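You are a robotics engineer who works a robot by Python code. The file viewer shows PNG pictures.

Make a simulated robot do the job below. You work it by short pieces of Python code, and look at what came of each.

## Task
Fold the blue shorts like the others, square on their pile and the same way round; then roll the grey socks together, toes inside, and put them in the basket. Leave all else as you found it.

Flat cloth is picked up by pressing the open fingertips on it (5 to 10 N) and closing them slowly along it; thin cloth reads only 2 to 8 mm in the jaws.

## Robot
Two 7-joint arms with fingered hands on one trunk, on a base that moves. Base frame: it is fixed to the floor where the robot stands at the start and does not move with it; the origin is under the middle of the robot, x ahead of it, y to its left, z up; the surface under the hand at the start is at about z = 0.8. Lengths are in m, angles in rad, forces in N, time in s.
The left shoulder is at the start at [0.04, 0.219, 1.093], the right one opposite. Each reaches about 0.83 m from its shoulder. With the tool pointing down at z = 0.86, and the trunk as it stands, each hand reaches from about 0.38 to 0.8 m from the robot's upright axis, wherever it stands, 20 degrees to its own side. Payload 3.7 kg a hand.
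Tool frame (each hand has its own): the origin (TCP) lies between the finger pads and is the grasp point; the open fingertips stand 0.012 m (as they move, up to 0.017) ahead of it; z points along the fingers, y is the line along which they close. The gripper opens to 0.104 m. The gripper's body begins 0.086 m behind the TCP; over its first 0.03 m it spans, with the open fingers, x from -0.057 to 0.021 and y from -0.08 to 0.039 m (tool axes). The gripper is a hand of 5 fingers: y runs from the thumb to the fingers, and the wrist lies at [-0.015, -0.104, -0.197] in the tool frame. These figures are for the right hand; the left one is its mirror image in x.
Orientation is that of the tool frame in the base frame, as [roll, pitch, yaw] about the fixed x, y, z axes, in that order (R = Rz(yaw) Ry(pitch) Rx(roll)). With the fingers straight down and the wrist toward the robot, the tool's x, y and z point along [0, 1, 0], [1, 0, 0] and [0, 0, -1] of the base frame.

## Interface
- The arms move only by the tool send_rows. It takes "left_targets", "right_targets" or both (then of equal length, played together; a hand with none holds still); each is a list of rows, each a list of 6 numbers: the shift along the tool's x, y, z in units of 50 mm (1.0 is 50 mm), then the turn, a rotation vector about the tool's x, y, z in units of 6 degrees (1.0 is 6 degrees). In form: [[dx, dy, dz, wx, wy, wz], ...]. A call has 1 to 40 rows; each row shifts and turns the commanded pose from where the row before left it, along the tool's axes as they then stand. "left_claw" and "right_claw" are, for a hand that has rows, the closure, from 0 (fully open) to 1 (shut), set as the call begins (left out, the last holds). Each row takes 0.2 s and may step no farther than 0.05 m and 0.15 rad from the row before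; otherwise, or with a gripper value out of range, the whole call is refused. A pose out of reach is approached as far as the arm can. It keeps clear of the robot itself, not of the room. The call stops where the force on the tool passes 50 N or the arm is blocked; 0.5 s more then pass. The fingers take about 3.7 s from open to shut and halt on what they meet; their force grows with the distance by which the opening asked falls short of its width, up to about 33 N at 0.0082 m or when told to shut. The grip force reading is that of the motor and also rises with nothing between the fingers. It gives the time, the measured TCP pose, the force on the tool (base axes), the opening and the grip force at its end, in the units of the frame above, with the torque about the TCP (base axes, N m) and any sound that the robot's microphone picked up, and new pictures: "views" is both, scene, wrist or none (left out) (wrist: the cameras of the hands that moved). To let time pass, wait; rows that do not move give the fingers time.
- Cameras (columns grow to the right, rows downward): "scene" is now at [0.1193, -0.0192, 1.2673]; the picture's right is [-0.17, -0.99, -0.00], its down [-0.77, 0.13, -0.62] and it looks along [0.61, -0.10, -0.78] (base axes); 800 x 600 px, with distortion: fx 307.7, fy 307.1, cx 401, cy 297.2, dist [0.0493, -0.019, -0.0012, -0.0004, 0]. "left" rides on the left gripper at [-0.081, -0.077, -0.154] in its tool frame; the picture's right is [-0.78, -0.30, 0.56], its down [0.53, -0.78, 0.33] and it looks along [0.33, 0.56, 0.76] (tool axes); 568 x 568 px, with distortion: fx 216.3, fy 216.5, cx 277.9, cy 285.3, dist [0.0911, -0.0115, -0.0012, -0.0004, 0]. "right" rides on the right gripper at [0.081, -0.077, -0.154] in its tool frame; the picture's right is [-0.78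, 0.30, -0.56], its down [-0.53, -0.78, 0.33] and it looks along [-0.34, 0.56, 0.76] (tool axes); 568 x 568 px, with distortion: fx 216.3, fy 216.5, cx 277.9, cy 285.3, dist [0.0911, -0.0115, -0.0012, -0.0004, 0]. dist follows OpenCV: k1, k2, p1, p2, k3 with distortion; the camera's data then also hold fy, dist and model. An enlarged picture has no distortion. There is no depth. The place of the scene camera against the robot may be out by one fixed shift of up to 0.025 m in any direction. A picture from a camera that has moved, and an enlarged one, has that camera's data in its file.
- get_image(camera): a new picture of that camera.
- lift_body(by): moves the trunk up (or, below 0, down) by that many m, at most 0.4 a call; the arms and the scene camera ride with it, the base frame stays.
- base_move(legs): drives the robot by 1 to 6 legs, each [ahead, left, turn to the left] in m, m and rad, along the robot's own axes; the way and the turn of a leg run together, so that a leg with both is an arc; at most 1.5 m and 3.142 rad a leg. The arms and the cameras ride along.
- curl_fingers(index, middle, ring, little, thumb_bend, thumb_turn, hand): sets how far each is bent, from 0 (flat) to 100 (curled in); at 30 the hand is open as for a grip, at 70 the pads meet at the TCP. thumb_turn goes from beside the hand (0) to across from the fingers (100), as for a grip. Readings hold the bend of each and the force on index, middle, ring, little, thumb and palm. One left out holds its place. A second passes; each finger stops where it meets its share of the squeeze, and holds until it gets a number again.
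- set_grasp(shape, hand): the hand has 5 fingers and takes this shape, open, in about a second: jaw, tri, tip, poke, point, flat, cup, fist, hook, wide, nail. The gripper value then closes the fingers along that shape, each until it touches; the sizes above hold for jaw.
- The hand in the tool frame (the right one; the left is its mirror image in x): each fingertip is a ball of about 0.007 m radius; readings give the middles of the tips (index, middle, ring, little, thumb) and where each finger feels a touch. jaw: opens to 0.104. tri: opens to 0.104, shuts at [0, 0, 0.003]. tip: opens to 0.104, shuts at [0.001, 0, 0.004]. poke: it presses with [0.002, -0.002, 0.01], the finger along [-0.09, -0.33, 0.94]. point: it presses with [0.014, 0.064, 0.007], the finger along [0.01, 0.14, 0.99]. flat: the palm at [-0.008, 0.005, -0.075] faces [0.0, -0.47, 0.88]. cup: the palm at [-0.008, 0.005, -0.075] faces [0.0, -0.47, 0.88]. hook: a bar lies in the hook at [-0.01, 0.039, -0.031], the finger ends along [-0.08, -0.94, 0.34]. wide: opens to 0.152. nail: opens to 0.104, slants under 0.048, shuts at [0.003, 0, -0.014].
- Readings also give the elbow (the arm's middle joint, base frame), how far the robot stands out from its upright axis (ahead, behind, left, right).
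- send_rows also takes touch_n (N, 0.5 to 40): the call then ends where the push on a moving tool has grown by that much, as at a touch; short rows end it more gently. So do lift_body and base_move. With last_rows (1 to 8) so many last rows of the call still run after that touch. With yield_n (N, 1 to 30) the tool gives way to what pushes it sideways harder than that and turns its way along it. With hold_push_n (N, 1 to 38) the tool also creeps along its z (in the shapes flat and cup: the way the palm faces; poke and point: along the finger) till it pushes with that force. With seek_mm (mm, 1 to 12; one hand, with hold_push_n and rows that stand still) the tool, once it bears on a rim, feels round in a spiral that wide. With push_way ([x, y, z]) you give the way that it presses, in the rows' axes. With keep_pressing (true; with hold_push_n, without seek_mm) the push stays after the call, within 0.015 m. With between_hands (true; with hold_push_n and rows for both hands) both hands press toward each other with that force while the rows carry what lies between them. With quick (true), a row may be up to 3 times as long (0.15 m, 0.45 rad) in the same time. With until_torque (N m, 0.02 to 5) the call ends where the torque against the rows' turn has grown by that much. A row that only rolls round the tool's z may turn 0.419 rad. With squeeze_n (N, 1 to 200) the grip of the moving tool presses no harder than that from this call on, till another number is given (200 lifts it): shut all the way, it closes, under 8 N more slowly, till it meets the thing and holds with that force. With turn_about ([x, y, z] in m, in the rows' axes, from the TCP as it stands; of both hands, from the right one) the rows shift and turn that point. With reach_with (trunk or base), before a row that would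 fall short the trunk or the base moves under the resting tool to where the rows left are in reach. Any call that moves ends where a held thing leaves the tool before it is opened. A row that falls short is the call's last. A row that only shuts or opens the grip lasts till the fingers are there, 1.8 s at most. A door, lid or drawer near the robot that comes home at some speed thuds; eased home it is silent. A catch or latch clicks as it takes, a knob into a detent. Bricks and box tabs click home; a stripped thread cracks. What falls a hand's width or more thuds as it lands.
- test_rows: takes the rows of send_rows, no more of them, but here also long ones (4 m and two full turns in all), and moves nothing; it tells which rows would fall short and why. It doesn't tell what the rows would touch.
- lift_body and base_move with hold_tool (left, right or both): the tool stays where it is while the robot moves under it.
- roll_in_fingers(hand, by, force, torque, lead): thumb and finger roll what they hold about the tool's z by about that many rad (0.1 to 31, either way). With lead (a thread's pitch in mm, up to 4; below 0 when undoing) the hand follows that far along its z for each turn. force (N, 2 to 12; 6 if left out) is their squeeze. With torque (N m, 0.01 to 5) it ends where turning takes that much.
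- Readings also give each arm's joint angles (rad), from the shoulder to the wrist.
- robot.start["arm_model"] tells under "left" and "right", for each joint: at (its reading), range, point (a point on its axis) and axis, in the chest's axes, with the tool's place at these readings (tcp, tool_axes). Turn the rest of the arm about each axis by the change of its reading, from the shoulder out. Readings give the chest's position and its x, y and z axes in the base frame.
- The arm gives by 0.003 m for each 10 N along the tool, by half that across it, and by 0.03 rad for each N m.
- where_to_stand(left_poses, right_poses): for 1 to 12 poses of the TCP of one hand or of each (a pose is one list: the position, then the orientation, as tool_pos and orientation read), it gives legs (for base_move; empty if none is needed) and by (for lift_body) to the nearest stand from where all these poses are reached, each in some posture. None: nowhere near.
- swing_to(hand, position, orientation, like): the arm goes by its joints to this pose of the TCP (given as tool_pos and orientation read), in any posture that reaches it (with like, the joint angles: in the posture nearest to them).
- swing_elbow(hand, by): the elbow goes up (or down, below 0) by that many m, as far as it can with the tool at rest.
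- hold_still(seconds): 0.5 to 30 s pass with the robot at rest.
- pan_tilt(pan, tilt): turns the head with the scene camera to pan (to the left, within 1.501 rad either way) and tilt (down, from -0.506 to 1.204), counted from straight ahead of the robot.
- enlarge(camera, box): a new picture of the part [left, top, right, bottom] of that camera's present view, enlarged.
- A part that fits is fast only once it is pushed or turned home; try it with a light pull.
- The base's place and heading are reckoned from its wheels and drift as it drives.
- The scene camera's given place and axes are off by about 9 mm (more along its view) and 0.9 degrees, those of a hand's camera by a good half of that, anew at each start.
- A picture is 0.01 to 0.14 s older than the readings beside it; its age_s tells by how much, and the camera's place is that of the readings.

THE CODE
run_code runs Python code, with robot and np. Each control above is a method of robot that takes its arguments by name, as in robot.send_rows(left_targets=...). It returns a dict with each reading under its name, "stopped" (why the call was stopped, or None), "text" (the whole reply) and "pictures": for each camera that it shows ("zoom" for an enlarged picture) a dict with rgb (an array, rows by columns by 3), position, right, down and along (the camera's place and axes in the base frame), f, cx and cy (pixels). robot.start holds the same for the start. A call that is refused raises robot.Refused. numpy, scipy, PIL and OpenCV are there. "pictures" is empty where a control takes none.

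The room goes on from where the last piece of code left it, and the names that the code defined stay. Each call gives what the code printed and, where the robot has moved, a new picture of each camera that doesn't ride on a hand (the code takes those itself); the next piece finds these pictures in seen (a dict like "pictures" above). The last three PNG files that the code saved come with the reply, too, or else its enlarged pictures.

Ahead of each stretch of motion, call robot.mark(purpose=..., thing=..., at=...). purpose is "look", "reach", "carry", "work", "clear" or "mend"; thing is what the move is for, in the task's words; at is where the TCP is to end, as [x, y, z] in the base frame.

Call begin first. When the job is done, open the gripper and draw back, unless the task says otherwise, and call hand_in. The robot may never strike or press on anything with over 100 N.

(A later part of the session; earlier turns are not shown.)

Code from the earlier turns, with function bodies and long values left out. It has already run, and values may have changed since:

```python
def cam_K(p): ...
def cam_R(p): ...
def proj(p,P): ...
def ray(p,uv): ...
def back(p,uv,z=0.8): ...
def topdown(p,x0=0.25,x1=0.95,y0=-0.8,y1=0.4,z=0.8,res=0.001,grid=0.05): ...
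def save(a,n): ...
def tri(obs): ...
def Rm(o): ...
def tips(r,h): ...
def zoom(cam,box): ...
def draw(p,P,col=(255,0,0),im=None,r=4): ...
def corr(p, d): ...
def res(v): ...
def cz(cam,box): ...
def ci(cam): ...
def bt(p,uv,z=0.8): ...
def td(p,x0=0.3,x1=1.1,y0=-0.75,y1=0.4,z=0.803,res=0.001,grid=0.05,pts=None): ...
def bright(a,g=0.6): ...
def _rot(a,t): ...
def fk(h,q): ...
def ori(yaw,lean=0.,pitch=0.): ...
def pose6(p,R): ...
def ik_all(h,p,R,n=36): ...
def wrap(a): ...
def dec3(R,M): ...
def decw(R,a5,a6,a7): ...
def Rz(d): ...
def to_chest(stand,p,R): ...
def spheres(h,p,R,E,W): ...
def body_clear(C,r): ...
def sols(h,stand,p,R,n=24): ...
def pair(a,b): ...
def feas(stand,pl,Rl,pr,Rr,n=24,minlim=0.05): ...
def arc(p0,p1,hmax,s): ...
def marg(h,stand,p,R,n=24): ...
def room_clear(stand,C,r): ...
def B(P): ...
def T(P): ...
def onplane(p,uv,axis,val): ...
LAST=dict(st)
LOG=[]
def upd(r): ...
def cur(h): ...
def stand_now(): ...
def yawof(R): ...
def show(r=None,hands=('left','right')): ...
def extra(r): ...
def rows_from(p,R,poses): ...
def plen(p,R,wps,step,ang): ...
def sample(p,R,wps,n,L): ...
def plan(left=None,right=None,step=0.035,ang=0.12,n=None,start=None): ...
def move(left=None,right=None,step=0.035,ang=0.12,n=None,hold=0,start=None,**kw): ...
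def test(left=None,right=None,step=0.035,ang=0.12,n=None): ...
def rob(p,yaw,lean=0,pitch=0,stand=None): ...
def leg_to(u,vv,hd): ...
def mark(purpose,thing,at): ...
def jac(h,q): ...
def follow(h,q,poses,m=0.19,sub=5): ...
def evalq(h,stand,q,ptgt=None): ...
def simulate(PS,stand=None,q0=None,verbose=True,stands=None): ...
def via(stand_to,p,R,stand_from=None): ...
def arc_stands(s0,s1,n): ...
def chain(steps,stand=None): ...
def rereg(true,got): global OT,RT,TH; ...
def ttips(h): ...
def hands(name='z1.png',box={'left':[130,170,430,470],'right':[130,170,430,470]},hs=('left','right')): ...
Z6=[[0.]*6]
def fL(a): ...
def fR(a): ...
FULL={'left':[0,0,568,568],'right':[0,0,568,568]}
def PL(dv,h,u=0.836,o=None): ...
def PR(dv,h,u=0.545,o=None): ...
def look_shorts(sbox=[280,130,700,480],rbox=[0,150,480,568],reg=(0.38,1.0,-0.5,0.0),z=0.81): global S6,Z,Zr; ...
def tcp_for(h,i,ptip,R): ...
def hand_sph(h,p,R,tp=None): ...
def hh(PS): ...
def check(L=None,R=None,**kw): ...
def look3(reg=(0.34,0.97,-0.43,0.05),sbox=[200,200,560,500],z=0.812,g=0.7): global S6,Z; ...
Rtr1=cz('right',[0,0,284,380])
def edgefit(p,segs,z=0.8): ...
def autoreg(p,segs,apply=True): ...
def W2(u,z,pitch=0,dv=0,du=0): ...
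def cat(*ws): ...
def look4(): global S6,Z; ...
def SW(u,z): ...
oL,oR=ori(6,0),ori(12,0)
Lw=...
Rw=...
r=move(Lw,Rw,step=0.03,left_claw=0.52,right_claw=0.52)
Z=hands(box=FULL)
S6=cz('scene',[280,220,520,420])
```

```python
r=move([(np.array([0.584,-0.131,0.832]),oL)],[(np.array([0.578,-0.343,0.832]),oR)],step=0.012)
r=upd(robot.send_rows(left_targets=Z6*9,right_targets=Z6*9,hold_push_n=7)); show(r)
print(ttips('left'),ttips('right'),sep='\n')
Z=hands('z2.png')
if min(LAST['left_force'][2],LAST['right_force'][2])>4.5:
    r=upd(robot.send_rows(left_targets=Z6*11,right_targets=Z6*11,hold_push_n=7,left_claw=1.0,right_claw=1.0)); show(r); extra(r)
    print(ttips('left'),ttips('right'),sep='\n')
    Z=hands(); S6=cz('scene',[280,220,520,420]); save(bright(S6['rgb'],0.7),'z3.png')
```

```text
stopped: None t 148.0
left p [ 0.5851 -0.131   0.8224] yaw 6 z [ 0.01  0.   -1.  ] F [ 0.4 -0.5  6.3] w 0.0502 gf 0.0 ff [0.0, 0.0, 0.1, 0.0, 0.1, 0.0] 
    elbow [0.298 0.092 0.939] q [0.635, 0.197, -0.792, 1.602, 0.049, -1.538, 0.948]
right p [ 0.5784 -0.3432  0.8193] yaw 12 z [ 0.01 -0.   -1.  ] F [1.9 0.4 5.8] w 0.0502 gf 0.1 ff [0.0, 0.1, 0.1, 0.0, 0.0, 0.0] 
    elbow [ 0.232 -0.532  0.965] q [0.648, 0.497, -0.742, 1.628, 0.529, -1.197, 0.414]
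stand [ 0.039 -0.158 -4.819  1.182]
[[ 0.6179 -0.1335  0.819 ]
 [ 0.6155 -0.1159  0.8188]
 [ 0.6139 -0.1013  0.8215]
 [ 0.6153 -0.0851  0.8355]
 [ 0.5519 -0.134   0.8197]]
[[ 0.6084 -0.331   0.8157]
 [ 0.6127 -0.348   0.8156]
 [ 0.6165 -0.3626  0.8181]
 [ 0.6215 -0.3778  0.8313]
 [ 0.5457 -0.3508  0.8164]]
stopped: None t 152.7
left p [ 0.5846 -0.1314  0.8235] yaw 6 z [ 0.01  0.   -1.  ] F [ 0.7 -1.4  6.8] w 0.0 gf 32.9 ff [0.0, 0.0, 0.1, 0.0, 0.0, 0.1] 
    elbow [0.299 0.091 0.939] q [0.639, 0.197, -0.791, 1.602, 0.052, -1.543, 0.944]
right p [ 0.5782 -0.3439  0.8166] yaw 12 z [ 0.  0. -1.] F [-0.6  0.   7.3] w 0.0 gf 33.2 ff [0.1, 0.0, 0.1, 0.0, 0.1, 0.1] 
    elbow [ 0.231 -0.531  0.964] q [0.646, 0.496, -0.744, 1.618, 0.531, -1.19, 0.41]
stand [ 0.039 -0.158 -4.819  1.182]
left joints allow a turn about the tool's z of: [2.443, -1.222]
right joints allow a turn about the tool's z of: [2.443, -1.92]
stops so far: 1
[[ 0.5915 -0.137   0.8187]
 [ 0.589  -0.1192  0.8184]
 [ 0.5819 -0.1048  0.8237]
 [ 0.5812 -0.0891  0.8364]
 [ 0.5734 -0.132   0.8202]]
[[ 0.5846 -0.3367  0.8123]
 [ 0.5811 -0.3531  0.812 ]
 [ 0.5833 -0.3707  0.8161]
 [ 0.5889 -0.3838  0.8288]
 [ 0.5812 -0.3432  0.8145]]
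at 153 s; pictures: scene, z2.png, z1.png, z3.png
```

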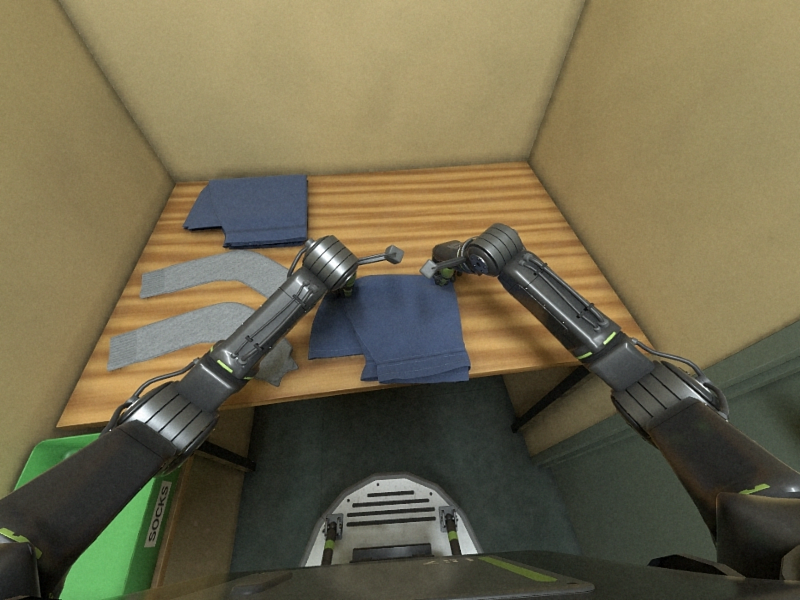

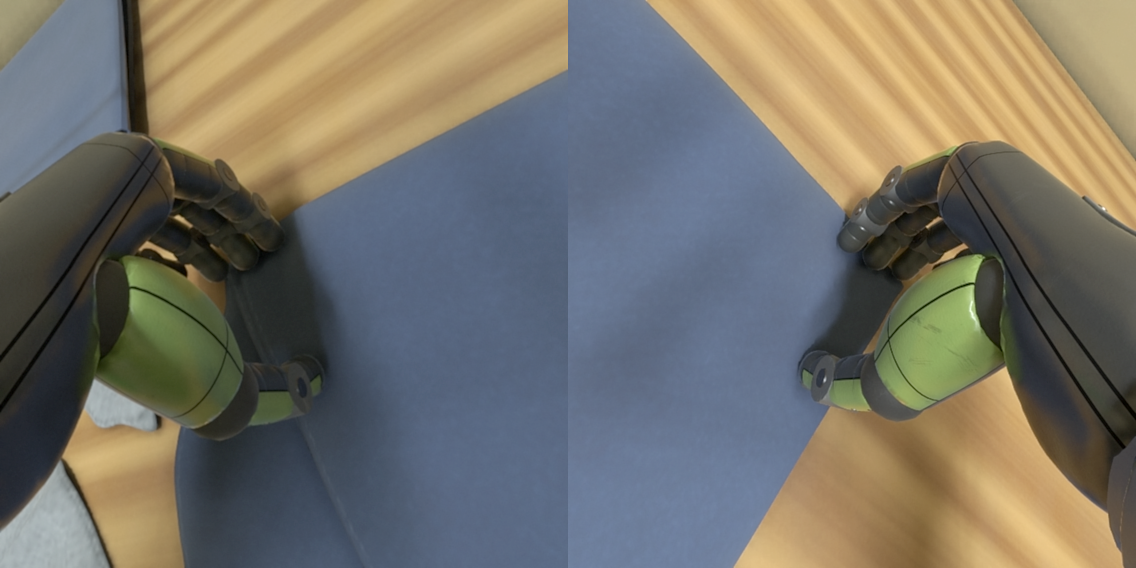

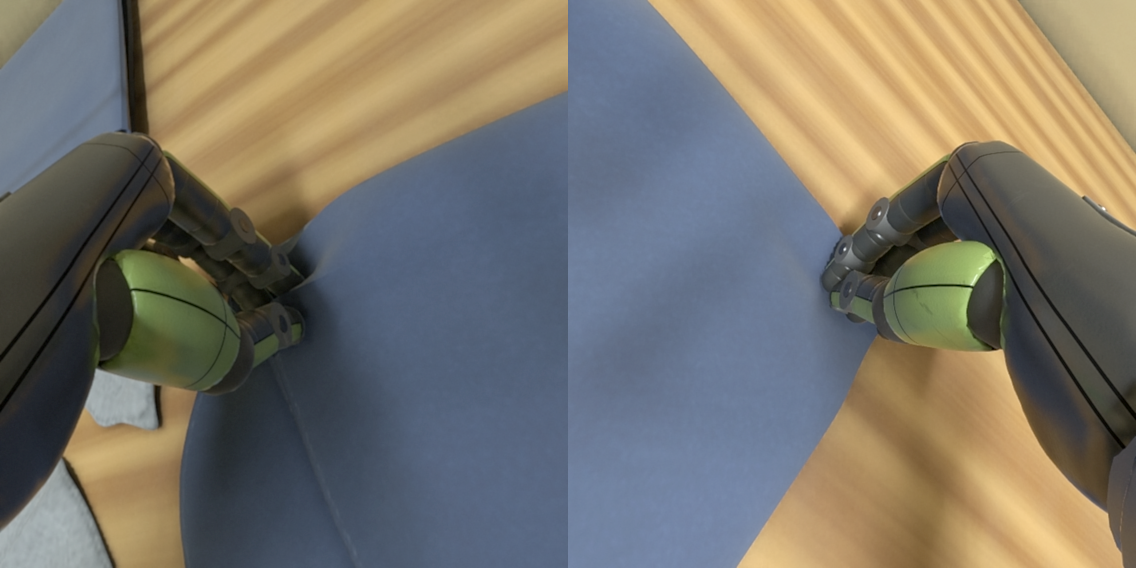

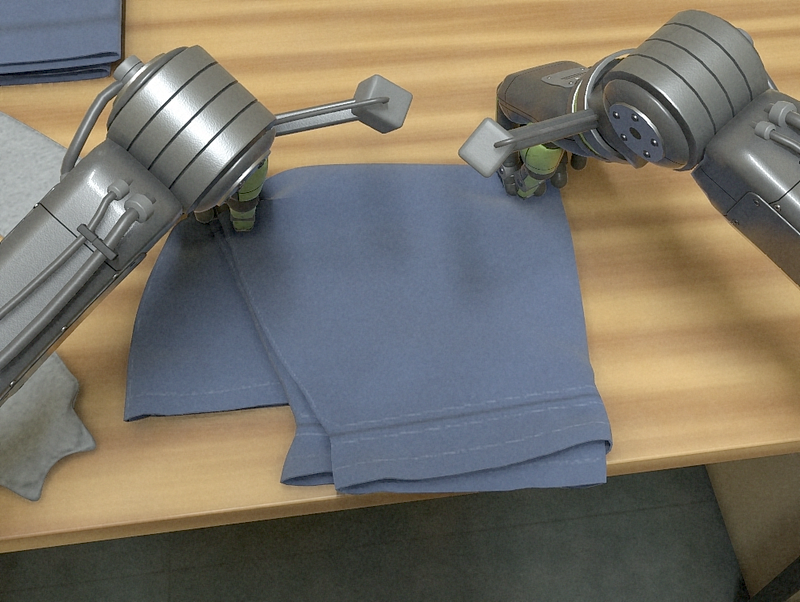

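```python
Za=cz('left',[225,250,345,370]); Zb=cz('right',[225,250,345,370]); save(bright(np.hstack([Za['rgb'],Zb['rgb']]),0.55),'z1.png')
Zc=cz('right',[0,0,200,200]); Zd=cz('left',[368,100,568,300]); save(bright(np.hstack([Zc['rgb'],Zd['rgb']]),0.6),'z2.png')
save(bright(td(S6,0.33,0.68,-0.42,0.0,z=0.818,res=0.0006,pts=np.r_[ttips('left'),ttips('right')]),0.7),'z3.png')
print(LAST['left_bend'],LAST['right_bend'])
```

```text
[68.0, 70.0, 72.0, 72.0, 68.0, 100.0] [69.0, 71.0, 72.0, 72.0, 70.0, 100.0]
at 153 s; pictures: z1.png, z2.png, z3.png
```

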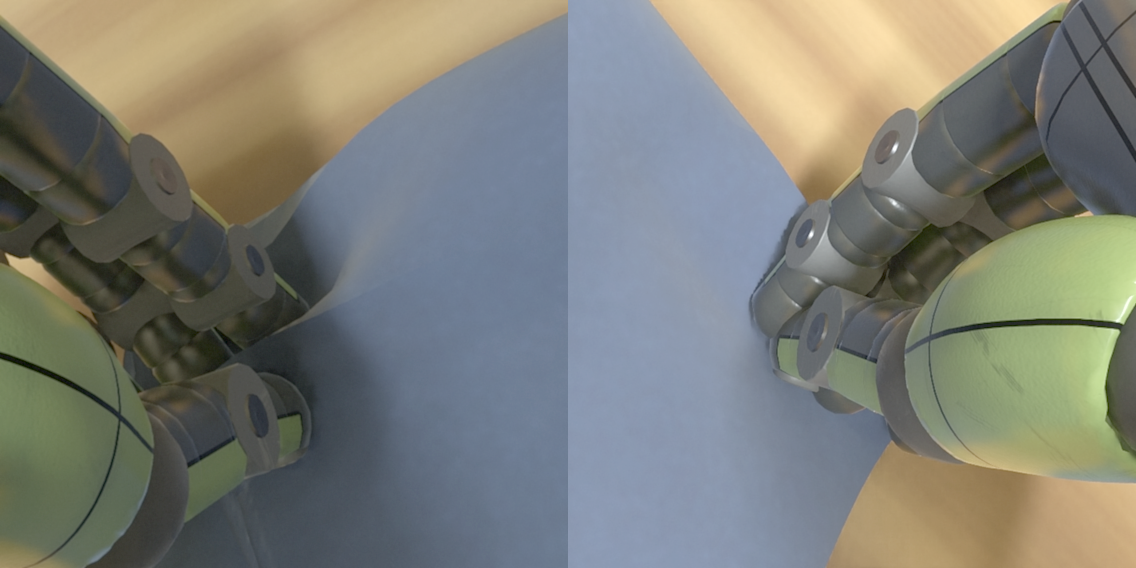

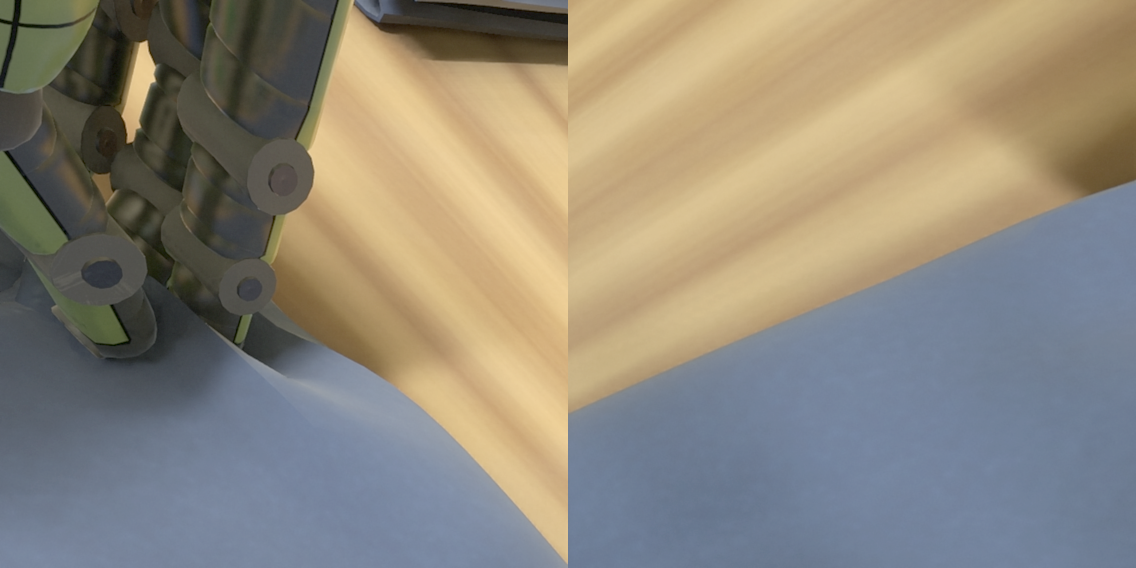

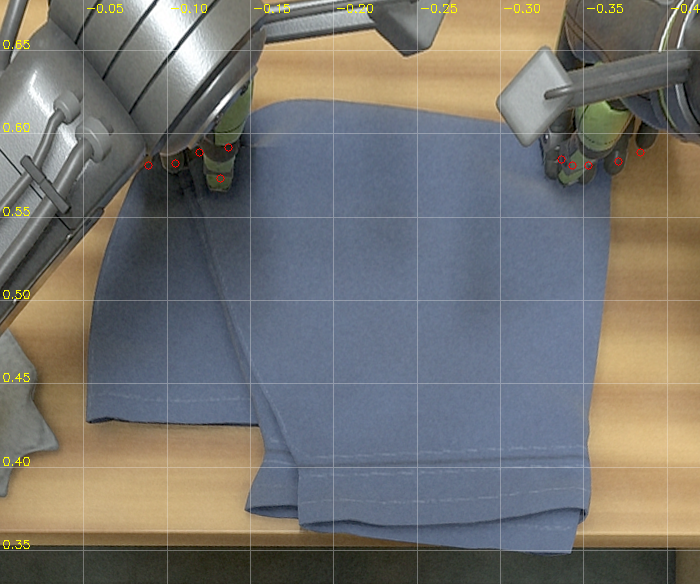

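```python
oR=ori(10,0,-10)
mark('mend','blue shorts',[0.59,-0.343,0.816])
r=move(None,[(np.array([0.579,-0.344,0.836]),ori(12,0,-2))],step=0.012)
r=move(None,[(np.array([0.592,-0.343,0.838]),oR)],n=7,right_claw=0.57); show(r,('right',)); print(ttips('right'))
Zb=cz('right',[180,200,400,420]); S6=cz('scene',[280,220,520,420])
save(bright(Zb['rgb'],0.7),'z1.png')
save(bright(np.hstack([td(p_,0.5,0.67,-0.41,-0.24,z=0.814,res=0.0004,grid=0.02,pts=ttips('right')) for p_ in (S6,Zb)]),0.7),'z3.png')
```

```text
stopped: None t 155.7
right p [ 0.5923 -0.3424  0.839 ] yaw 10 z [-0.17 -0.03 -0.98] F [0.1 0.3 0.4] w 0.0437 gf 0.1 ff [0.1, 0.0, 0.0, 0.1, 0.0, 0.1] 
    elbow [ 0.275 -0.508  0.989] q [0.812, 0.403, -0.754, 1.449, 0.63, -1.4, 0.377]
stand [ 0.039 -0.158 -4.819  1.182]
[[ 0.619  -0.3315  0.83  ]
 [ 0.6213 -0.3489  0.8304]
 [ 0.6259 -0.3649  0.8335]
 [ 0.6325 -0.3791  0.845 ]
 [ 0.563  -0.348   0.8412]]
at 156 s; pictures: scene, z1.png, z3.png
```

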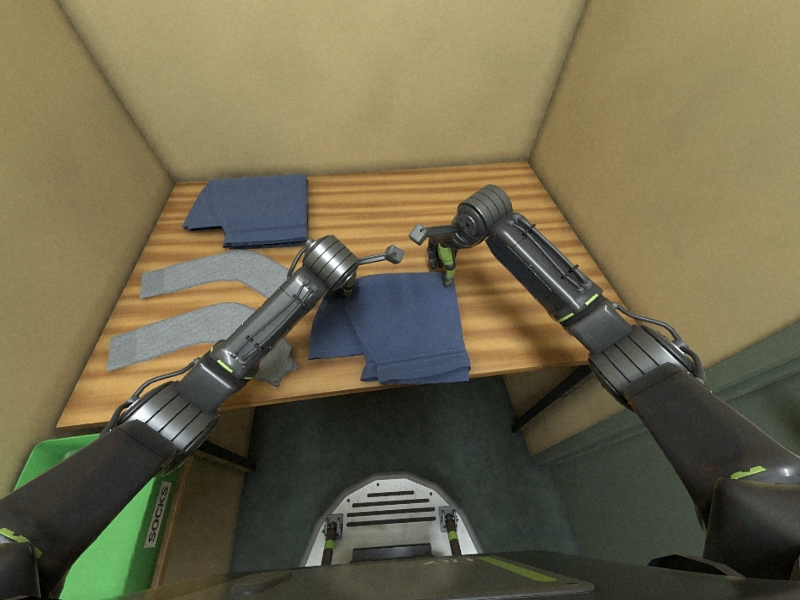

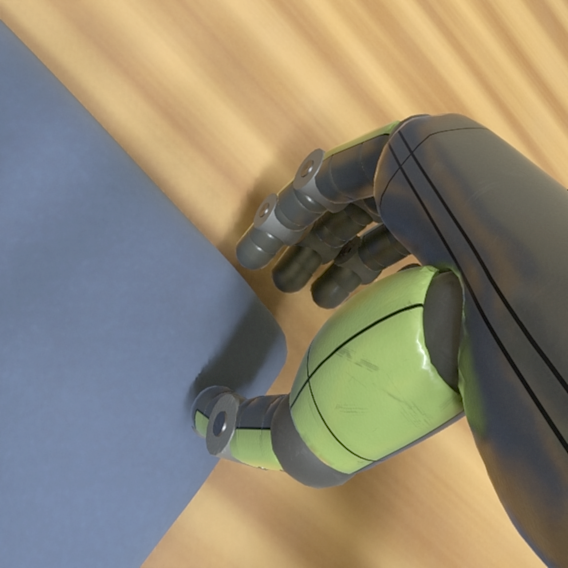

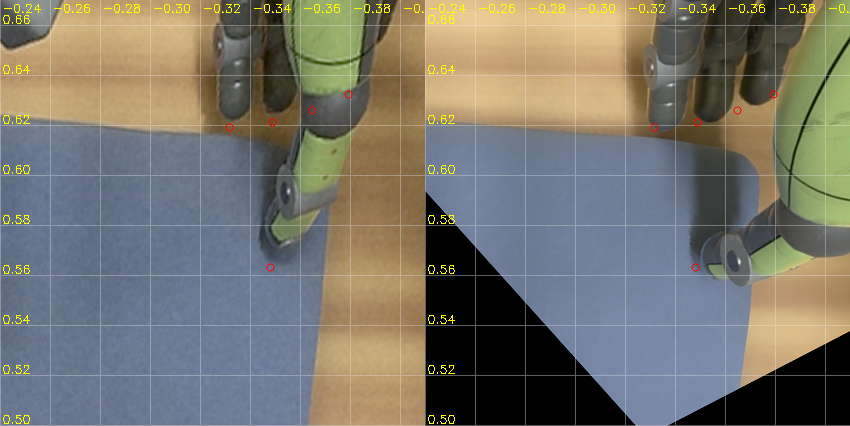

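```python
def down(h): return list(map(float,cur(h)[1].T@np.array([0,0,-1.])))
r=move(None,[(np.array([0.599,-0.342,0.832]),oR),(np.array([0.599,-0.342,0.8195]),oR)],step=0.008)
r=upd(robot.send_rows(right_targets=Z6*7,hold_push_n=8,push_way=down('right'))); show(r,('right',)); print(ttips('right'),LAST['right_moment'])
Zb0=cz('right',[180,200,400,420])
n=8
r=upd(robot.send_rows(right_targets=[[0,-0.02/n/0.05,0,0,0,0]]*n+Z6*3,hold_push_n=8,push_way=down('right'),right_claw=1.0)); show(r,('right',)); print(ttips('right'),LAST['right_bend'])
Zb=cz('right',[180,200,400,420]); S6=cz('scene',[280,220,520,420])
save(bright(np.hstack([Zb0['rgb'],Zb['rgb']]),0.7),'z1.png'); save(bright(S6['rgb'],0.7),'z2.png')
```

```text
stopped: None t 158.3
right p [ 0.6005 -0.3413  0.813 ] yaw 10 z [-0.16 -0.02 -0.99] F [-0.9  0.1  8.4] w 0.0448 gf 0.1 ff [7.1, 1.0, 0.1, 0.1, 0.1, 0.0] 
    elbow [ 0.274 -0.5    0.983] q [0.791, 0.379, -0.764, 1.37, 0.607, -1.312, 0.351]
stand [ 0.039 -0.158 -4.819  1.183]
[[ 0.6253 -0.3312  0.8044]
 [ 0.6303 -0.3473  0.8052]
 [ 0.6342 -0.3639  0.8079]
 [ 0.6406 -0.3781  0.8193]
 [ 0.5712 -0.3469  0.8148]] [0.1, -0.19, 0.03]
stopped: None t 161.0
right p [ 0.5815 -0.3448  0.8124] yaw 10 z [-0.16 -0.03 -0.99] F [ 1.6 -0.1  7.8] w 0.0087 gf 33.0 ff [0.0, 0.0, 0.1, 0.0, 0.0, 0.0] 
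    elbow [ 0.261 -0.511  0.976] q [0.747, 0.421, -0.759, 1.468, 0.599, -1.342, 0.38]
stand [ 0.039 -0.158 -4.819  1.183]
[[ 0.5962 -0.3368  0.8063]
 [ 0.5957 -0.3541  0.8051]
 [ 0.5955 -0.371   0.8101]
 [ 0.6015 -0.3833  0.8226]
 [ 0.578  -0.3435  0.8116]] [63.0, 65.0, 69.0, 69.0, 70.0, 100.0]
at 161 s; pictures: scene, z1.png, z2.png
```

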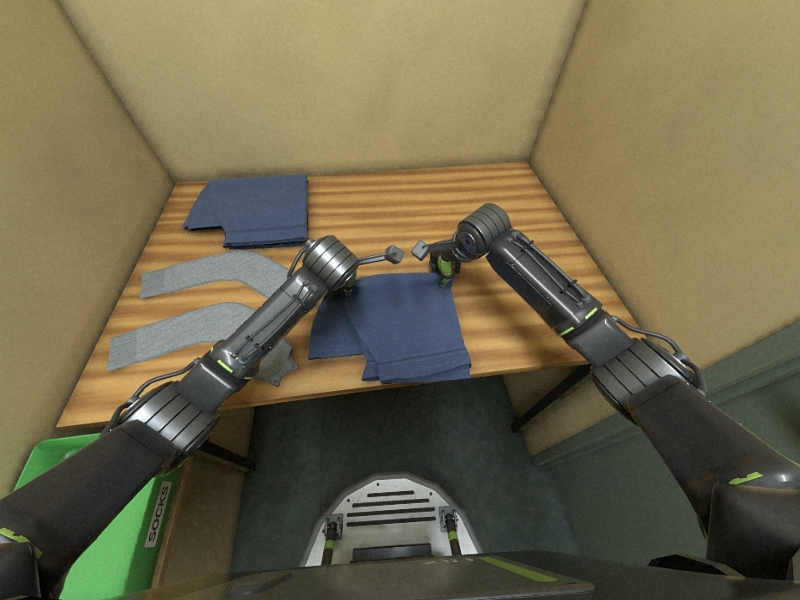

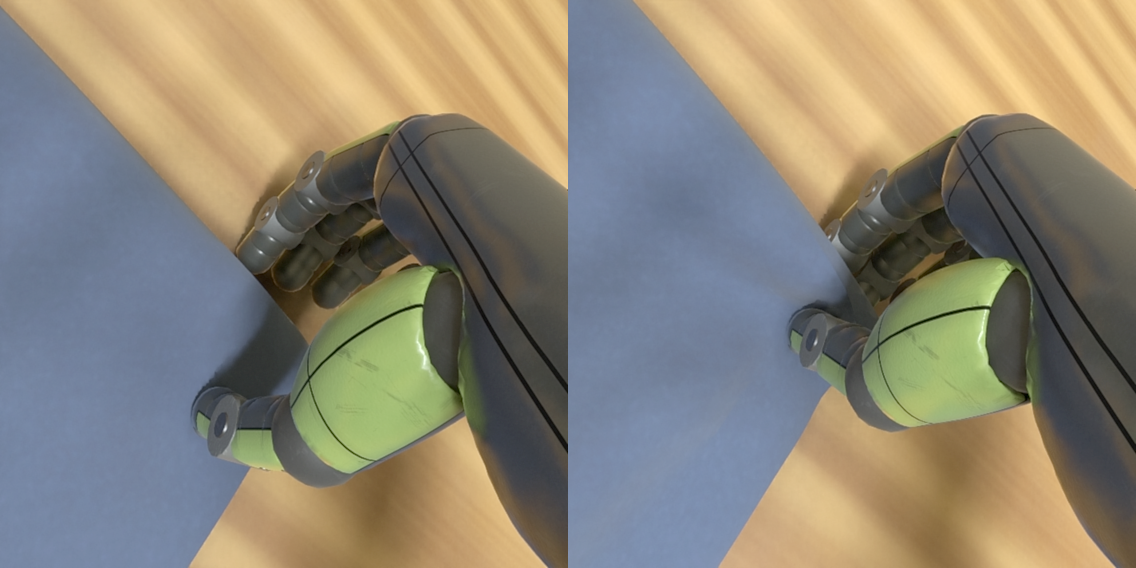

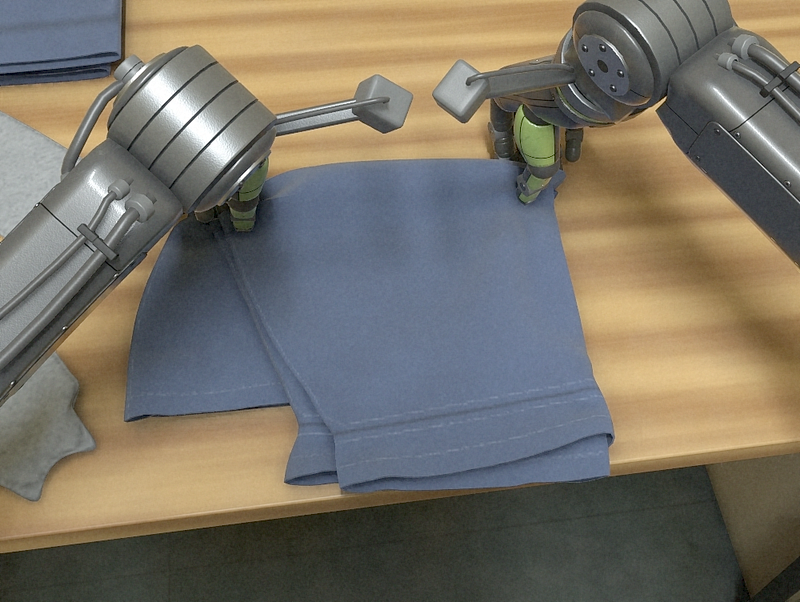

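```python
oL=ori(2,0,-10)
mark('mend','blue shorts',[0.585,-0.131,0.815])
r=upd(robot.send_rows(left_targets=Z6*2,left_claw=0.57))
r=move([(np.array([0.588,-0.131,0.836]),ori(5,0,-3)),(np.array([0.604,-0.131,0.842]),oL)],None,n=6); show(r,('left',)); print(ttips('left'))
Za=cz('left',[170,200,390,420]); S6=cz('scene',[280,220,520,420]); Zc=cz('right',[0,0,284,284])
save(bright(np.hstack([Za['rgb'],Zc['rgb']]),0.65),'z1.png')
save(bright(np.hstack([td(p_,0.5,0.67,-0.21,-0.04,z=0.814,res=0.0004,grid=0.02,pts=ttips('left')) for p_ in (S6,Za,Zc)]),0.65),'z3.png')
```

```text
stopped: stopped in row 4 (left hand): the held thing left the tool; the commanded pose is now the measured one t 164.9
left p [ 0.5927 -0.1304  0.8343] yaw 4 z [-0.1  -0.   -0.99] F [ 0.4 -0.3  0.1] w 0.0441 gf 0.0 ff [0.1, 0.1, 0.1, 0.1, 0.0, 0.0] 
    elbow [0.315 0.085 0.953] q [0.705, 0.178, -0.74, 1.532, 0.183, -1.587, 0.843]
stand [ 0.039 -0.158 -4.819  1.182]
[[ 0.6215 -0.1341  0.8277]
 [ 0.6203 -0.1177  0.8277]
 [ 0.6211 -0.1017  0.8322]
 [ 0.6236 -0.0858  0.8437]
 [ 0.5614 -0.1325  0.8345]]
at 165 s; pictures: scene, z1.png, z3.png
```

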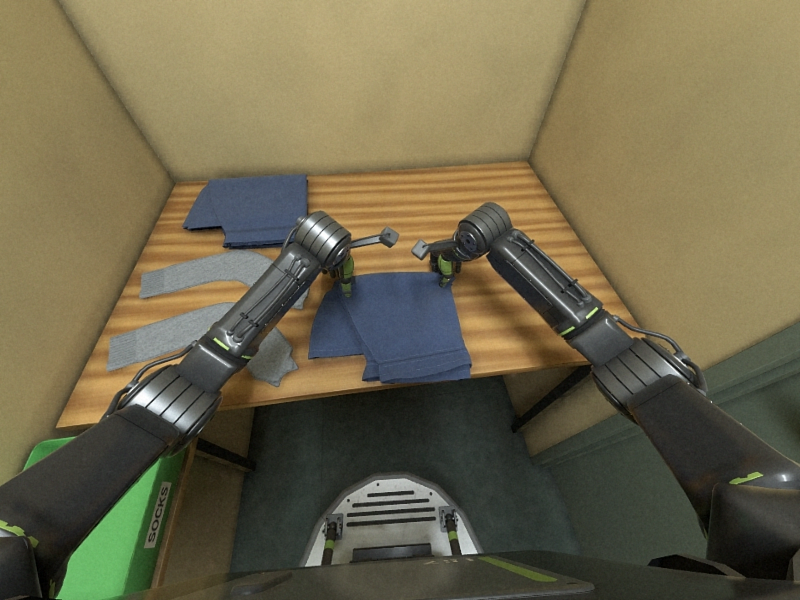

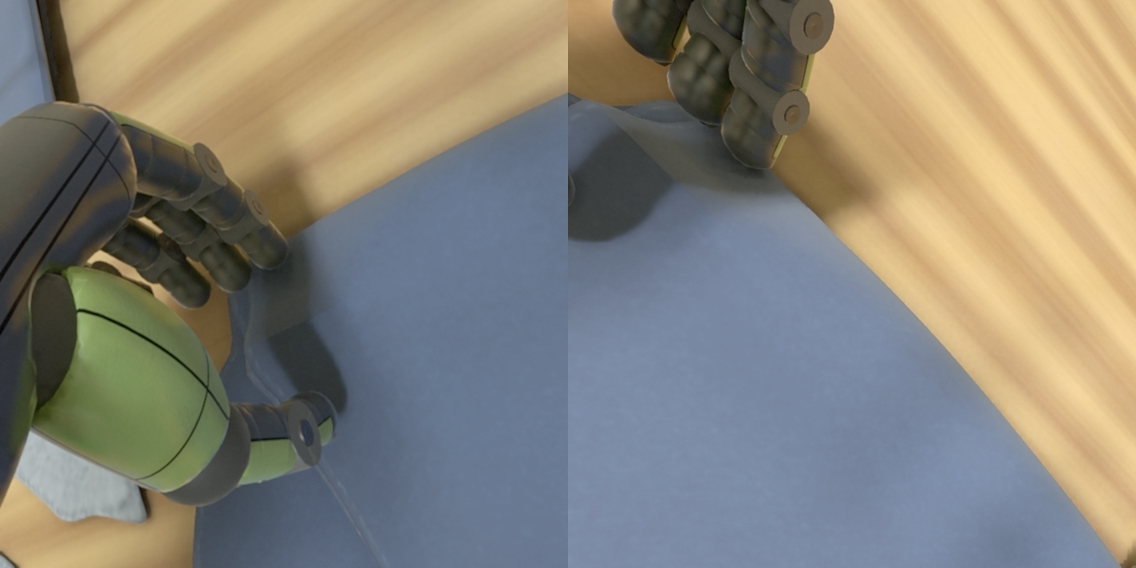

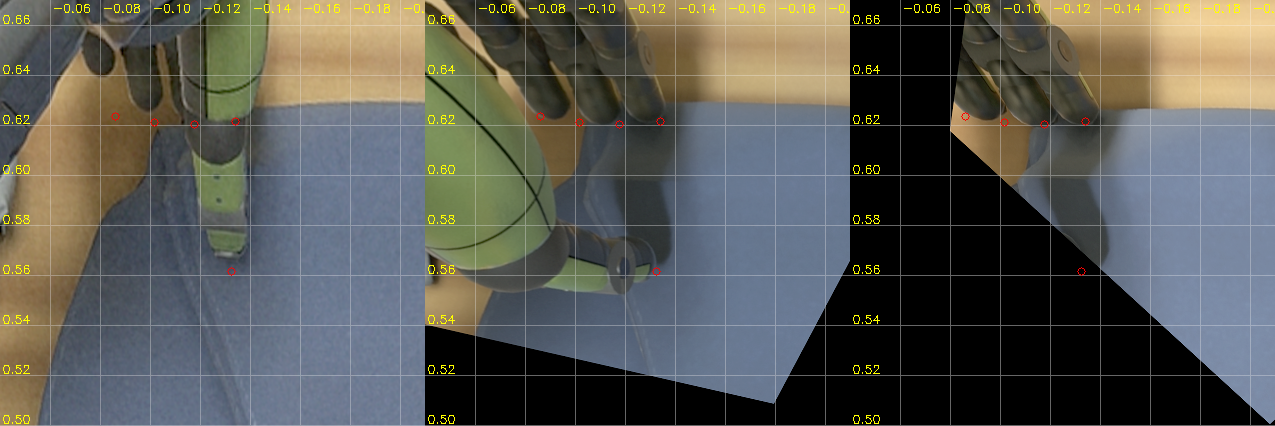

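```python
r=move([(np.array([0.61,-0.131,0.837]),oL),(np.array([0.612,-0.131,0.820]),oL)],None,step=0.008)
r=upd(robot.send_rows(left_targets=Z6*7,hold_push_n=8,push_way=down('left'))); show(r,('left',)); print(ttips('left'))
Za0=cz('left',[170,200,390,420])
r=upd(robot.send_rows(left_targets=[[0,-0.02/n/0.05,0,0,0,0]]*n+Z6*3,hold_push_n=8,push_way=down('left'),left_claw=1.0)); show(r); print(ttips('left'),LAST['left_bend'])
Za=cz('left',[170,200,390,420]); S6=cz('scene',[280,220,520,420]); Zc=cz('right',[0,0,284,284])
save(bright(np.hstack([Za['rgb'],Zc['rgb']]),0.65),'z1.png')
save(bright(td(S6,0.33,0.68,-0.42,0.0,z=0.816,res=0.0006,pts=np.r_[ttips('left'),ttips('right')]),0.7),'z3.png')
```

```text
stopped: None t 168.1
left p [ 0.6132 -0.131   0.8166] yaw 2 z [-0.16 -0.01 -0.99] F [-1.1  0.7  9.6] w 0.0445 gf 0.2 ff [6.3, 2.6, 0.0, 0.1, 0.1, 0.0] 
    elbow [0.327 0.073 0.963] q [0.756, 0.141, -0.717, 1.349, 0.244, -1.506, 0.761]
stand [ 0.039 -0.158 -4.819  1.182]
[[ 0.6407 -0.1365  0.8076]
 [ 0.6407 -0.1191  0.8082]
 [ 0.6423 -0.1032  0.8125]
 [ 0.646  -0.0873  0.8237]
 [ 0.5834 -0.1321  0.8189]]
stopped: None t 170.8
left p [ 0.5938 -0.1326  0.8147] yaw 2 z [-0.17 -0.01 -0.99] F [ 2.4 -1.2  7.6] w 0.0057 gf 33.1 ff [0.1, 0.0, 0.0, 0.1, 0.0, 0.0] 
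    elbow [0.317 0.078 0.954] q [0.712, 0.157, -0.723, 1.436, 0.234, -1.55, 0.785]
right p [ 0.582  -0.345   0.8133] yaw 10 z [-0.16 -0.03 -0.99] F [0.1 0.3 3.3] w 0.008 gf 33.0 ff [0.0, 0.0, 0.1, 0.0, 0.0, 0.0] 
    elbow [ 0.261 -0.512  0.977] q [0.747, 0.422, -0.759, 1.471, 0.6, -1.346, 0.38]
stand [ 0.039 -0.158 -4.819  1.182]
[[ 0.6036 -0.1374  0.8087]
 [ 0.6016 -0.1217  0.8084]
 [ 0.5984 -0.1049  0.8125]
 [ 0.5991 -0.0892  0.8256]
 [ 0.5861 -0.1319  0.8154]] [67.0, 67.0, 71.0, 71.0, 66.0, 100.0]
at 171 s; pictures: scene, z1.png, z3.png
```

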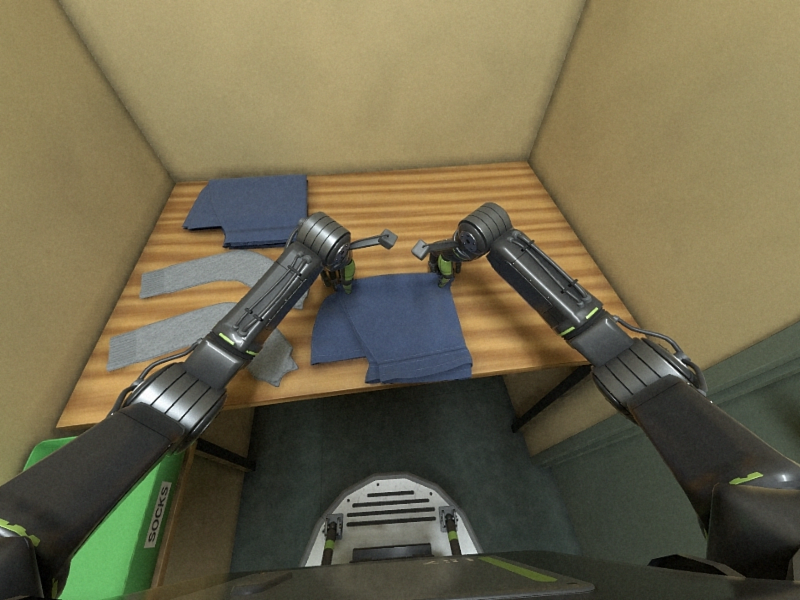

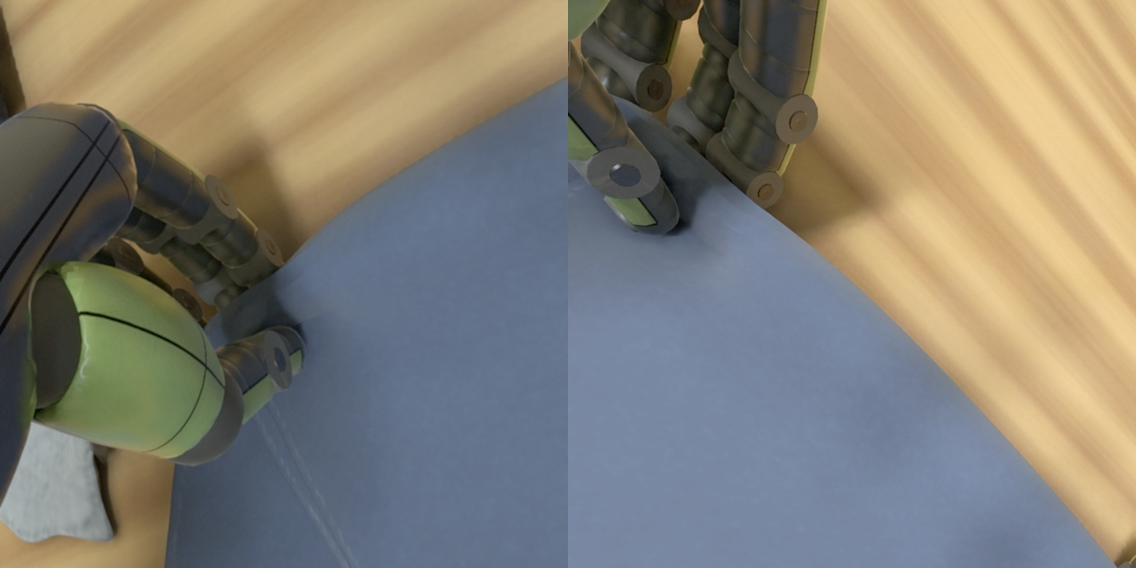

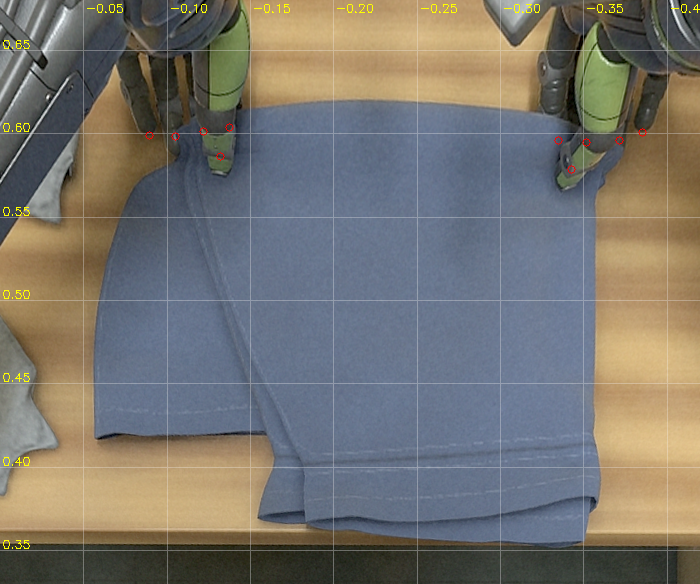

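```python
e=[x for x in LOG if 'time' in x and abs(x['time']-95.1)<0.05][-1]; bx,by,bh=e['robot x, y, heading']
def robray(p,uv):
    Rb=Rz(np.degrees(bh)); return Rb.T@(np.array(p['position'])-[bx,by,0]),ray(p,uv)@Rb
def hit(uv,ax,val):
    o,d=robray(Rtr1,uv); return (o+d*((val-o[ax])/d[:,ax])[:,None]).round(3)
print('cam',robray(Rtr1,[(0,0)])[0])
for z in (0.3,0.35,0.4): print(z,hit([(50,375),(235,380),(255,400)],2,z).tolist())
for y in (0.1,0.12): print(y,'knee',hit([(290,45),(262,130)],1,y).tolist(),'thigh',hit([(255,105),(290,45),(318,0)],1,y).tolist())
pR0=np.array([0.582,-0.345]);pL0=np.array([0.594,-0.1326]); DV=pL0-pR0
def PK(u,vv,z,pitch,rot=1.5):
    d=Rz(rot)[:2,:2]@DV
    return [(np.array([u+d[0],vv+d[1],z+0.002]),ori(rot,0,pitch))],[(np.array([u,vv,z]),ori(10+rot,0,pitch))]
zc=LAST['chest position'][2]
def ridePK(s1,u,vv,z,pitch,rot=1.5):
    a,b=PK(u,vv,z,pitch,rot); return [via(s1,*a[0])],[via(s1,*b[0])]
for s1,s2 in (((0.13,-0.07,0,zc),(0.27,-0.06,3,zc)),((0.13,-0.10,5,zc),(0.27,-0.08,6,zc))):
    print('=====',s1)
    c,q=chain([('move',*cat(PK(0.585,-0.345,0.9,-5,0),PK(0.60,-0.30,1.08,20,0))),('ride',s1),('move',*PK(0.745,-0.02,1.08,20)),('move',*PK(0.85,-0.02,0.985,20)),('hold',s2),('move',*PK(0.983,-0.018,0.845,20))])
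```

```text
cam [0.2139 0.0516 0.988 ]
0.3 [[0.013, -0.117, 0.3], [0.003, 0.116, 0.3], [0.039, 0.148, 0.3]]
0.35 [[0.027, -0.104, 0.35], [0.019, 0.112, 0.35], [0.052, 0.141, 0.35]]
0.4 [[0.042, -0.092, 0.4], [0.034, 0.107, 0.4], [0.065, 0.134, 0.4]]
0.1 knee [[-0.058, 0.1, 0.812], [-0.098, 0.1, 0.713]] thigh [[-0.161, 0.1, 0.68], [-0.058, 0.1, 0.812], [-0.017, 0.1, 0.863]]
0.12 knee [[-0.171, 0.12, 0.739], [-0.227, 0.12, 0.599]] thigh [[-0.316, 0.12, 0.553], [-0.171, 0.12, 0.739], [-0.112, 0.12, 0.812]]
===== (0.13, -0.07, 0, 1.1823)
move
  sim left  room 0.092 body 0.078 lim 0.21 err 0.000 E [0.365 0.118 1.024] q [ 0.97  0.3  -0.63  1.94  0.18 -1.79  0.73]
  sim right room 0.127 body 0.121 lim 0.49 err 0.000 E [ 0.303 -0.518  1.036] q [ 0.99  0.42 -0.63  1.91  0.51 -1.52  0.56]
  sim pair 0.006
ride
  sim left  room 0.058 body 0.118 lim 0.22 err 0.000 E [0.432 0.232 1.024] q [ 0.97  0.3  -0.63  1.94  0.18 -1.79  0.73]
  sim right room 0.151 body 0.133 lim 0.49 err 0.000 E [ 0.424 -0.406  1.036] q [ 0.99  0.42 -0.63  1.91  0.51 -1.52  0.56]
  sim pair 0.017
move
  sim left  room -0.024 body 0.126 lim 0.28 err 0.000 E [0.398 0.314 1.034] q [ 0.93  0.56 -0.39  1.75  0.47 -1.47  0.44]
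  sim right room 0.165 body 0.094 lim 0.43 err 0.000 E [ 0.465 -0.281  1.068] q [ 1.16  0.03 -0.83  1.5   0.26 -1.48  0.71]
  sim pair 0.017
move
  sim left  room -0.016 body 0.134 lim 0.62 err 0.000 E [0.424 0.266 1.032] q [ 0.98  0.4  -0.48  1.2   0.38 -1.04  0.32]
  sim right room 0.177 body 0.084 lim 0.32 err 0.000 E [ 0.465 -0.245  1.076] q [ 1.18 -0.08 -0.85  0.89  0.25 -0.96  0.62]
  sim pair 0.017
hold
  sim left  room -0.039 body 0.134 lim 0.69 err 0.000 E [0.477 0.329 0.979] q [ 0.68  0.54 -0.44  1.86  0.35 -1.32  0.51]
  sim right room 0.123 body 0.085 lim 0.35 err 0.000 E [ 0.577 -0.301  0.998] q [ 0.9   0.17 -0.88  1.73  0.12 -1.44  0.81]
  sim pair 0.017
move
  sim left  room -0.030 body 0.107 lim 0.68 err 0.000 E [0.534 0.254 0.991] q [ 0.84  0.28 -0.55  0.96  0.28 -0.69  0.37]
  sim right room 0.044 body 0.072 lim 0.38 err 0.000 E [ 0.588 -0.239  1.016] q [ 0.98 -0.02 -0.92  0.8   0.08 -0.71  0.78]
  sim pair 0.017
===== (0.13, -0.1, 5, 1.1823)
move
  sim left  room 0.092 body 0.078 lim 0.21 err 0.000 E [0.365 0.118 1.024] q [ 0.97  0.3  -0.63  1.94  0.18 -1.79  0.73]
  sim right room 0.127 body 0.121 lim 0.49 err 0.000 E [ 0.303 -0.518  1.036] q [ 0.99  0.42 -0.63  1.91  0.51 -1.52  0.56]
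  sim pair 0.006
ride
  sim left  room 0.063 body 0.118 lim 0.22 err 0.000 E [0.404 0.227 1.024] q [ 0.97  0.3  -0.63  1.94  0.18 -1.79  0.73]
  sim right room 0.151 body 0.133 lim 0.49 err 0.000 E [ 0.452 -0.409  1.036] q [ 0.99  0.42 -0.63  1.91  0.51 -1.52  0.56]
  sim pair 0.017
move
  sim left  room -0.001 body 0.126 lim 0.30 err 0.000 E [0.38  0.291 1.042] q [ 0.98  0.51 -0.43  1.64  0.51 -1.4   0.37]
  sim right room 0.165 body 0.097 lim 0.45 err 0.000 E [ 0.482 -0.289  1.067] q [ 1.15  0.05 -0.82  1.52  0.22 -1.52  0.75]
  sim pair 0.017
move
  sim left  room 0.007 body 0.128 lim 0.69 err 0.000 E [0.413 0.239 1.048] q [ 1.05  0.32 -0.51  1.04  0.44 -0.96  0.22]
  sim right room 0.177 body 0.088 lim 0.37 err 0.000 E [ 0.48  -0.262  1.07 ] q [ 1.16 -0.03 -0.85  0.94  0.2  -1.02  0.69]
  sim pair 0.017
hold
  sim left  room -0.023 body 0.129 lim 0.73 err 0.000 E [0.466 0.313 0.983] q [ 0.71  0.52 -0.45  1.79  0.38 -1.28  0.46]
  sim right room 0.123 body 0.089 lim 0.39 err 0.000 E [ 0.589 -0.307  0.998] q [ 0.9   0.18 -0.88  1.73  0.1  -1.47  0.84]
  sim pair 0.017
move
  sim left  room -0.013 body 0.105 lim 0.64 err 0.000 E [0.531 0.234 1.003] q [ 0.9   0.24 -0.57  0.85  0.35 -0.63  0.27]
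  sim right room 0.044 body 0.075 lim 0.41 err 0.000 E [ 0.597 -0.251  1.014] q [ 0.97  0.01 -0.92  0.83  0.05 -0.75  0.83]
  sim pair 0.017
at 171 s; pictures: none, as the robot has not moved
```

```python
import io,contextlib
def chain_q(steps):
    f=io.StringIO()
    with contextlib.redirect_stdout(f): c,q=chain(steps)
    L=[l for l in f.getvalue().split('\n') if l.startswith('  sim')]
    g=lambda side,i:[float(l.split()[i]) for l in L if l.split()[1]==side]
    return dict(Lroom=g('left',3),Rroom=g('right',3),body=min(g('left',5)+g('right',5)),lim=min(g('left',7)+g('right',7)),err=max(g('left',9)+g('right',9)),q4=(q['left'][3].round(2),q['right'][3].round(2)))
for s1,s2 in (((0.15,-0.16,12,zc),(0.28,-0.15,12,zc)),((0.17,-0.17,18,zc),(0.30,-0.15,16,zc)),((0.15,-0.17,8,zc),(0.27,-0.16,8,zc)),((0.16,-0.19,12,zc),(0.29,-0.17,10,zc))):
    print(s1,s2,chain_q([('move',*cat(PK(0.585,-0.345,0.9,-5,0),PK(0.60,-0.30,1.08,20,0))),('ride',s1),('move',*PK(0.745,-0.02,1.08,20)),('move',*PK(0.87,-0.02,0.965,20)),('hold',s2),('move',*PK(0.983,-0.018,0.845,20))]))
```

```text
(0.15, -0.16, 12, 1.1823) (0.28, -0.15, 12, 1.1823) {'Lroom': [0.092, 0.092, 0.037, 0.049, 0.036, 0.041], 'Rroom': [0.127, 0.148, 0.166, 0.157, 0.125, 0.044], 'body': 0.073, 'lim': 0.21, 'err': 0.0, 'q4': (np.float64(0.57), np.float64(0.82))}
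(0.17, -0.17, 18, 1.1823) (0.3, -0.15, 16, 1.1823) {'Lroom': [0.092, 0.079, 0.047, 0.058, 0.036, 0.041], 'Rroom': [0.127, 0.148, 0.164, 0.157, 0.116, 0.044], 'body': 0.078, 'lim': 0.21, 'err': 0.0, 'q4': (np.float64(0.62), np.float64(1.07))}
(0.15, -0.17, 8, 1.1823) (0.27, -0.16, 8, 1.1823) {'Lroom': [0.092, 0.119, 0.037, 0.049, 0.039, 0.041], 'Rroom': [0.127, 0.146, 0.165, 0.157, 0.137, 0.044], 'body': 0.064, 'lim': 0.19, 'err': 0.0, 'q4': (np.float64(0.61), np.float64(0.46))}
(0.16, -0.19, 12, 1.1823) (0.29, -0.17, 10, 1.1823) {'Lroom': [0.092, 0.122, 0.053, 0.065, 0.042, 0.041], 'Rroom': [0.127, 0.145, 0.165, 0.157, 0.131, 0.044], 'body': 0.065, 'lim': 0.21, 'err': 0.0, 'q4': (np.float64(0.72), np.float64(0.72))}
at 171 s; pictures: none, as the robot has not moved
```

```python
def PK(u,vv,z,pitch,rot=1.5):
    d=Rz(rot)[:2,:2]@DV
    return [(np.array([u+d[0],vv+d[1],z+0.002]),ori(rot+0.5,0,pitch))],[(np.array([u,vv,z]),ori(10+rot,0,pitch))]
mark('carry','blue shorts',[0.983,-0.018,0.845])
r=move(*cat(PK(0.578,-0.345,0.85,-8,0),PK(0.57,-0.345,0.90,-2,0)),step=0.015); show(r); extra(r)
if not r['stopped'] and min(LAST['left_grip_width'],LAST['right_grip_width'])>0.002:
    r=move(*cat(PK(0.575,-0.335,0.99,10,-2),PK(0.60,-0.31,1.085,20,-6)),step=0.022); show(r); extra(r)
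Z=hands(box=FULL); S6=cz('scene',[260,130,540,400]); save(bright(S6['rgb'],0.7),'z2.png')
```

```text
stopped: None t 172.6
left p [ 0.5805 -0.1318  0.8972] yaw 1 z [-0.04  0.   -1.  ] F [ 0.2 -0.3 -0.7] w 0.0 gf 32.7 ff [0.0, 0.1, 0.1, 0.1, 0.0, 0.0] 
    elbow [0.331 0.099 0.972] q [0.778, 0.23, -0.77, 1.709, 0.246, -1.709, 0.853]
right p [ 0.5697 -0.345   0.8983] yaw 10 z [-0.04 -0.01 -1.  ] F [-0.2 -0.  -1.4] w 0.0072 gf 32.8 ff [0.0, 0.0, 0.0, 0.0, 0.1, 0.0] 
    elbow [ 0.256 -0.537  0.989] q [0.764, 0.503, -0.689, 1.752, 0.604, -1.464, 0.466]
stand [ 0.039 -0.158 -4.819  1.183]
left joints allow a turn about the tool's z of: [2.443, -0.524]
right joints allow a turn about the tool's z of: [1.047, -2.269]
stops so far: 1
at 173 s; pictures: scene, z1.png, z2.png
```

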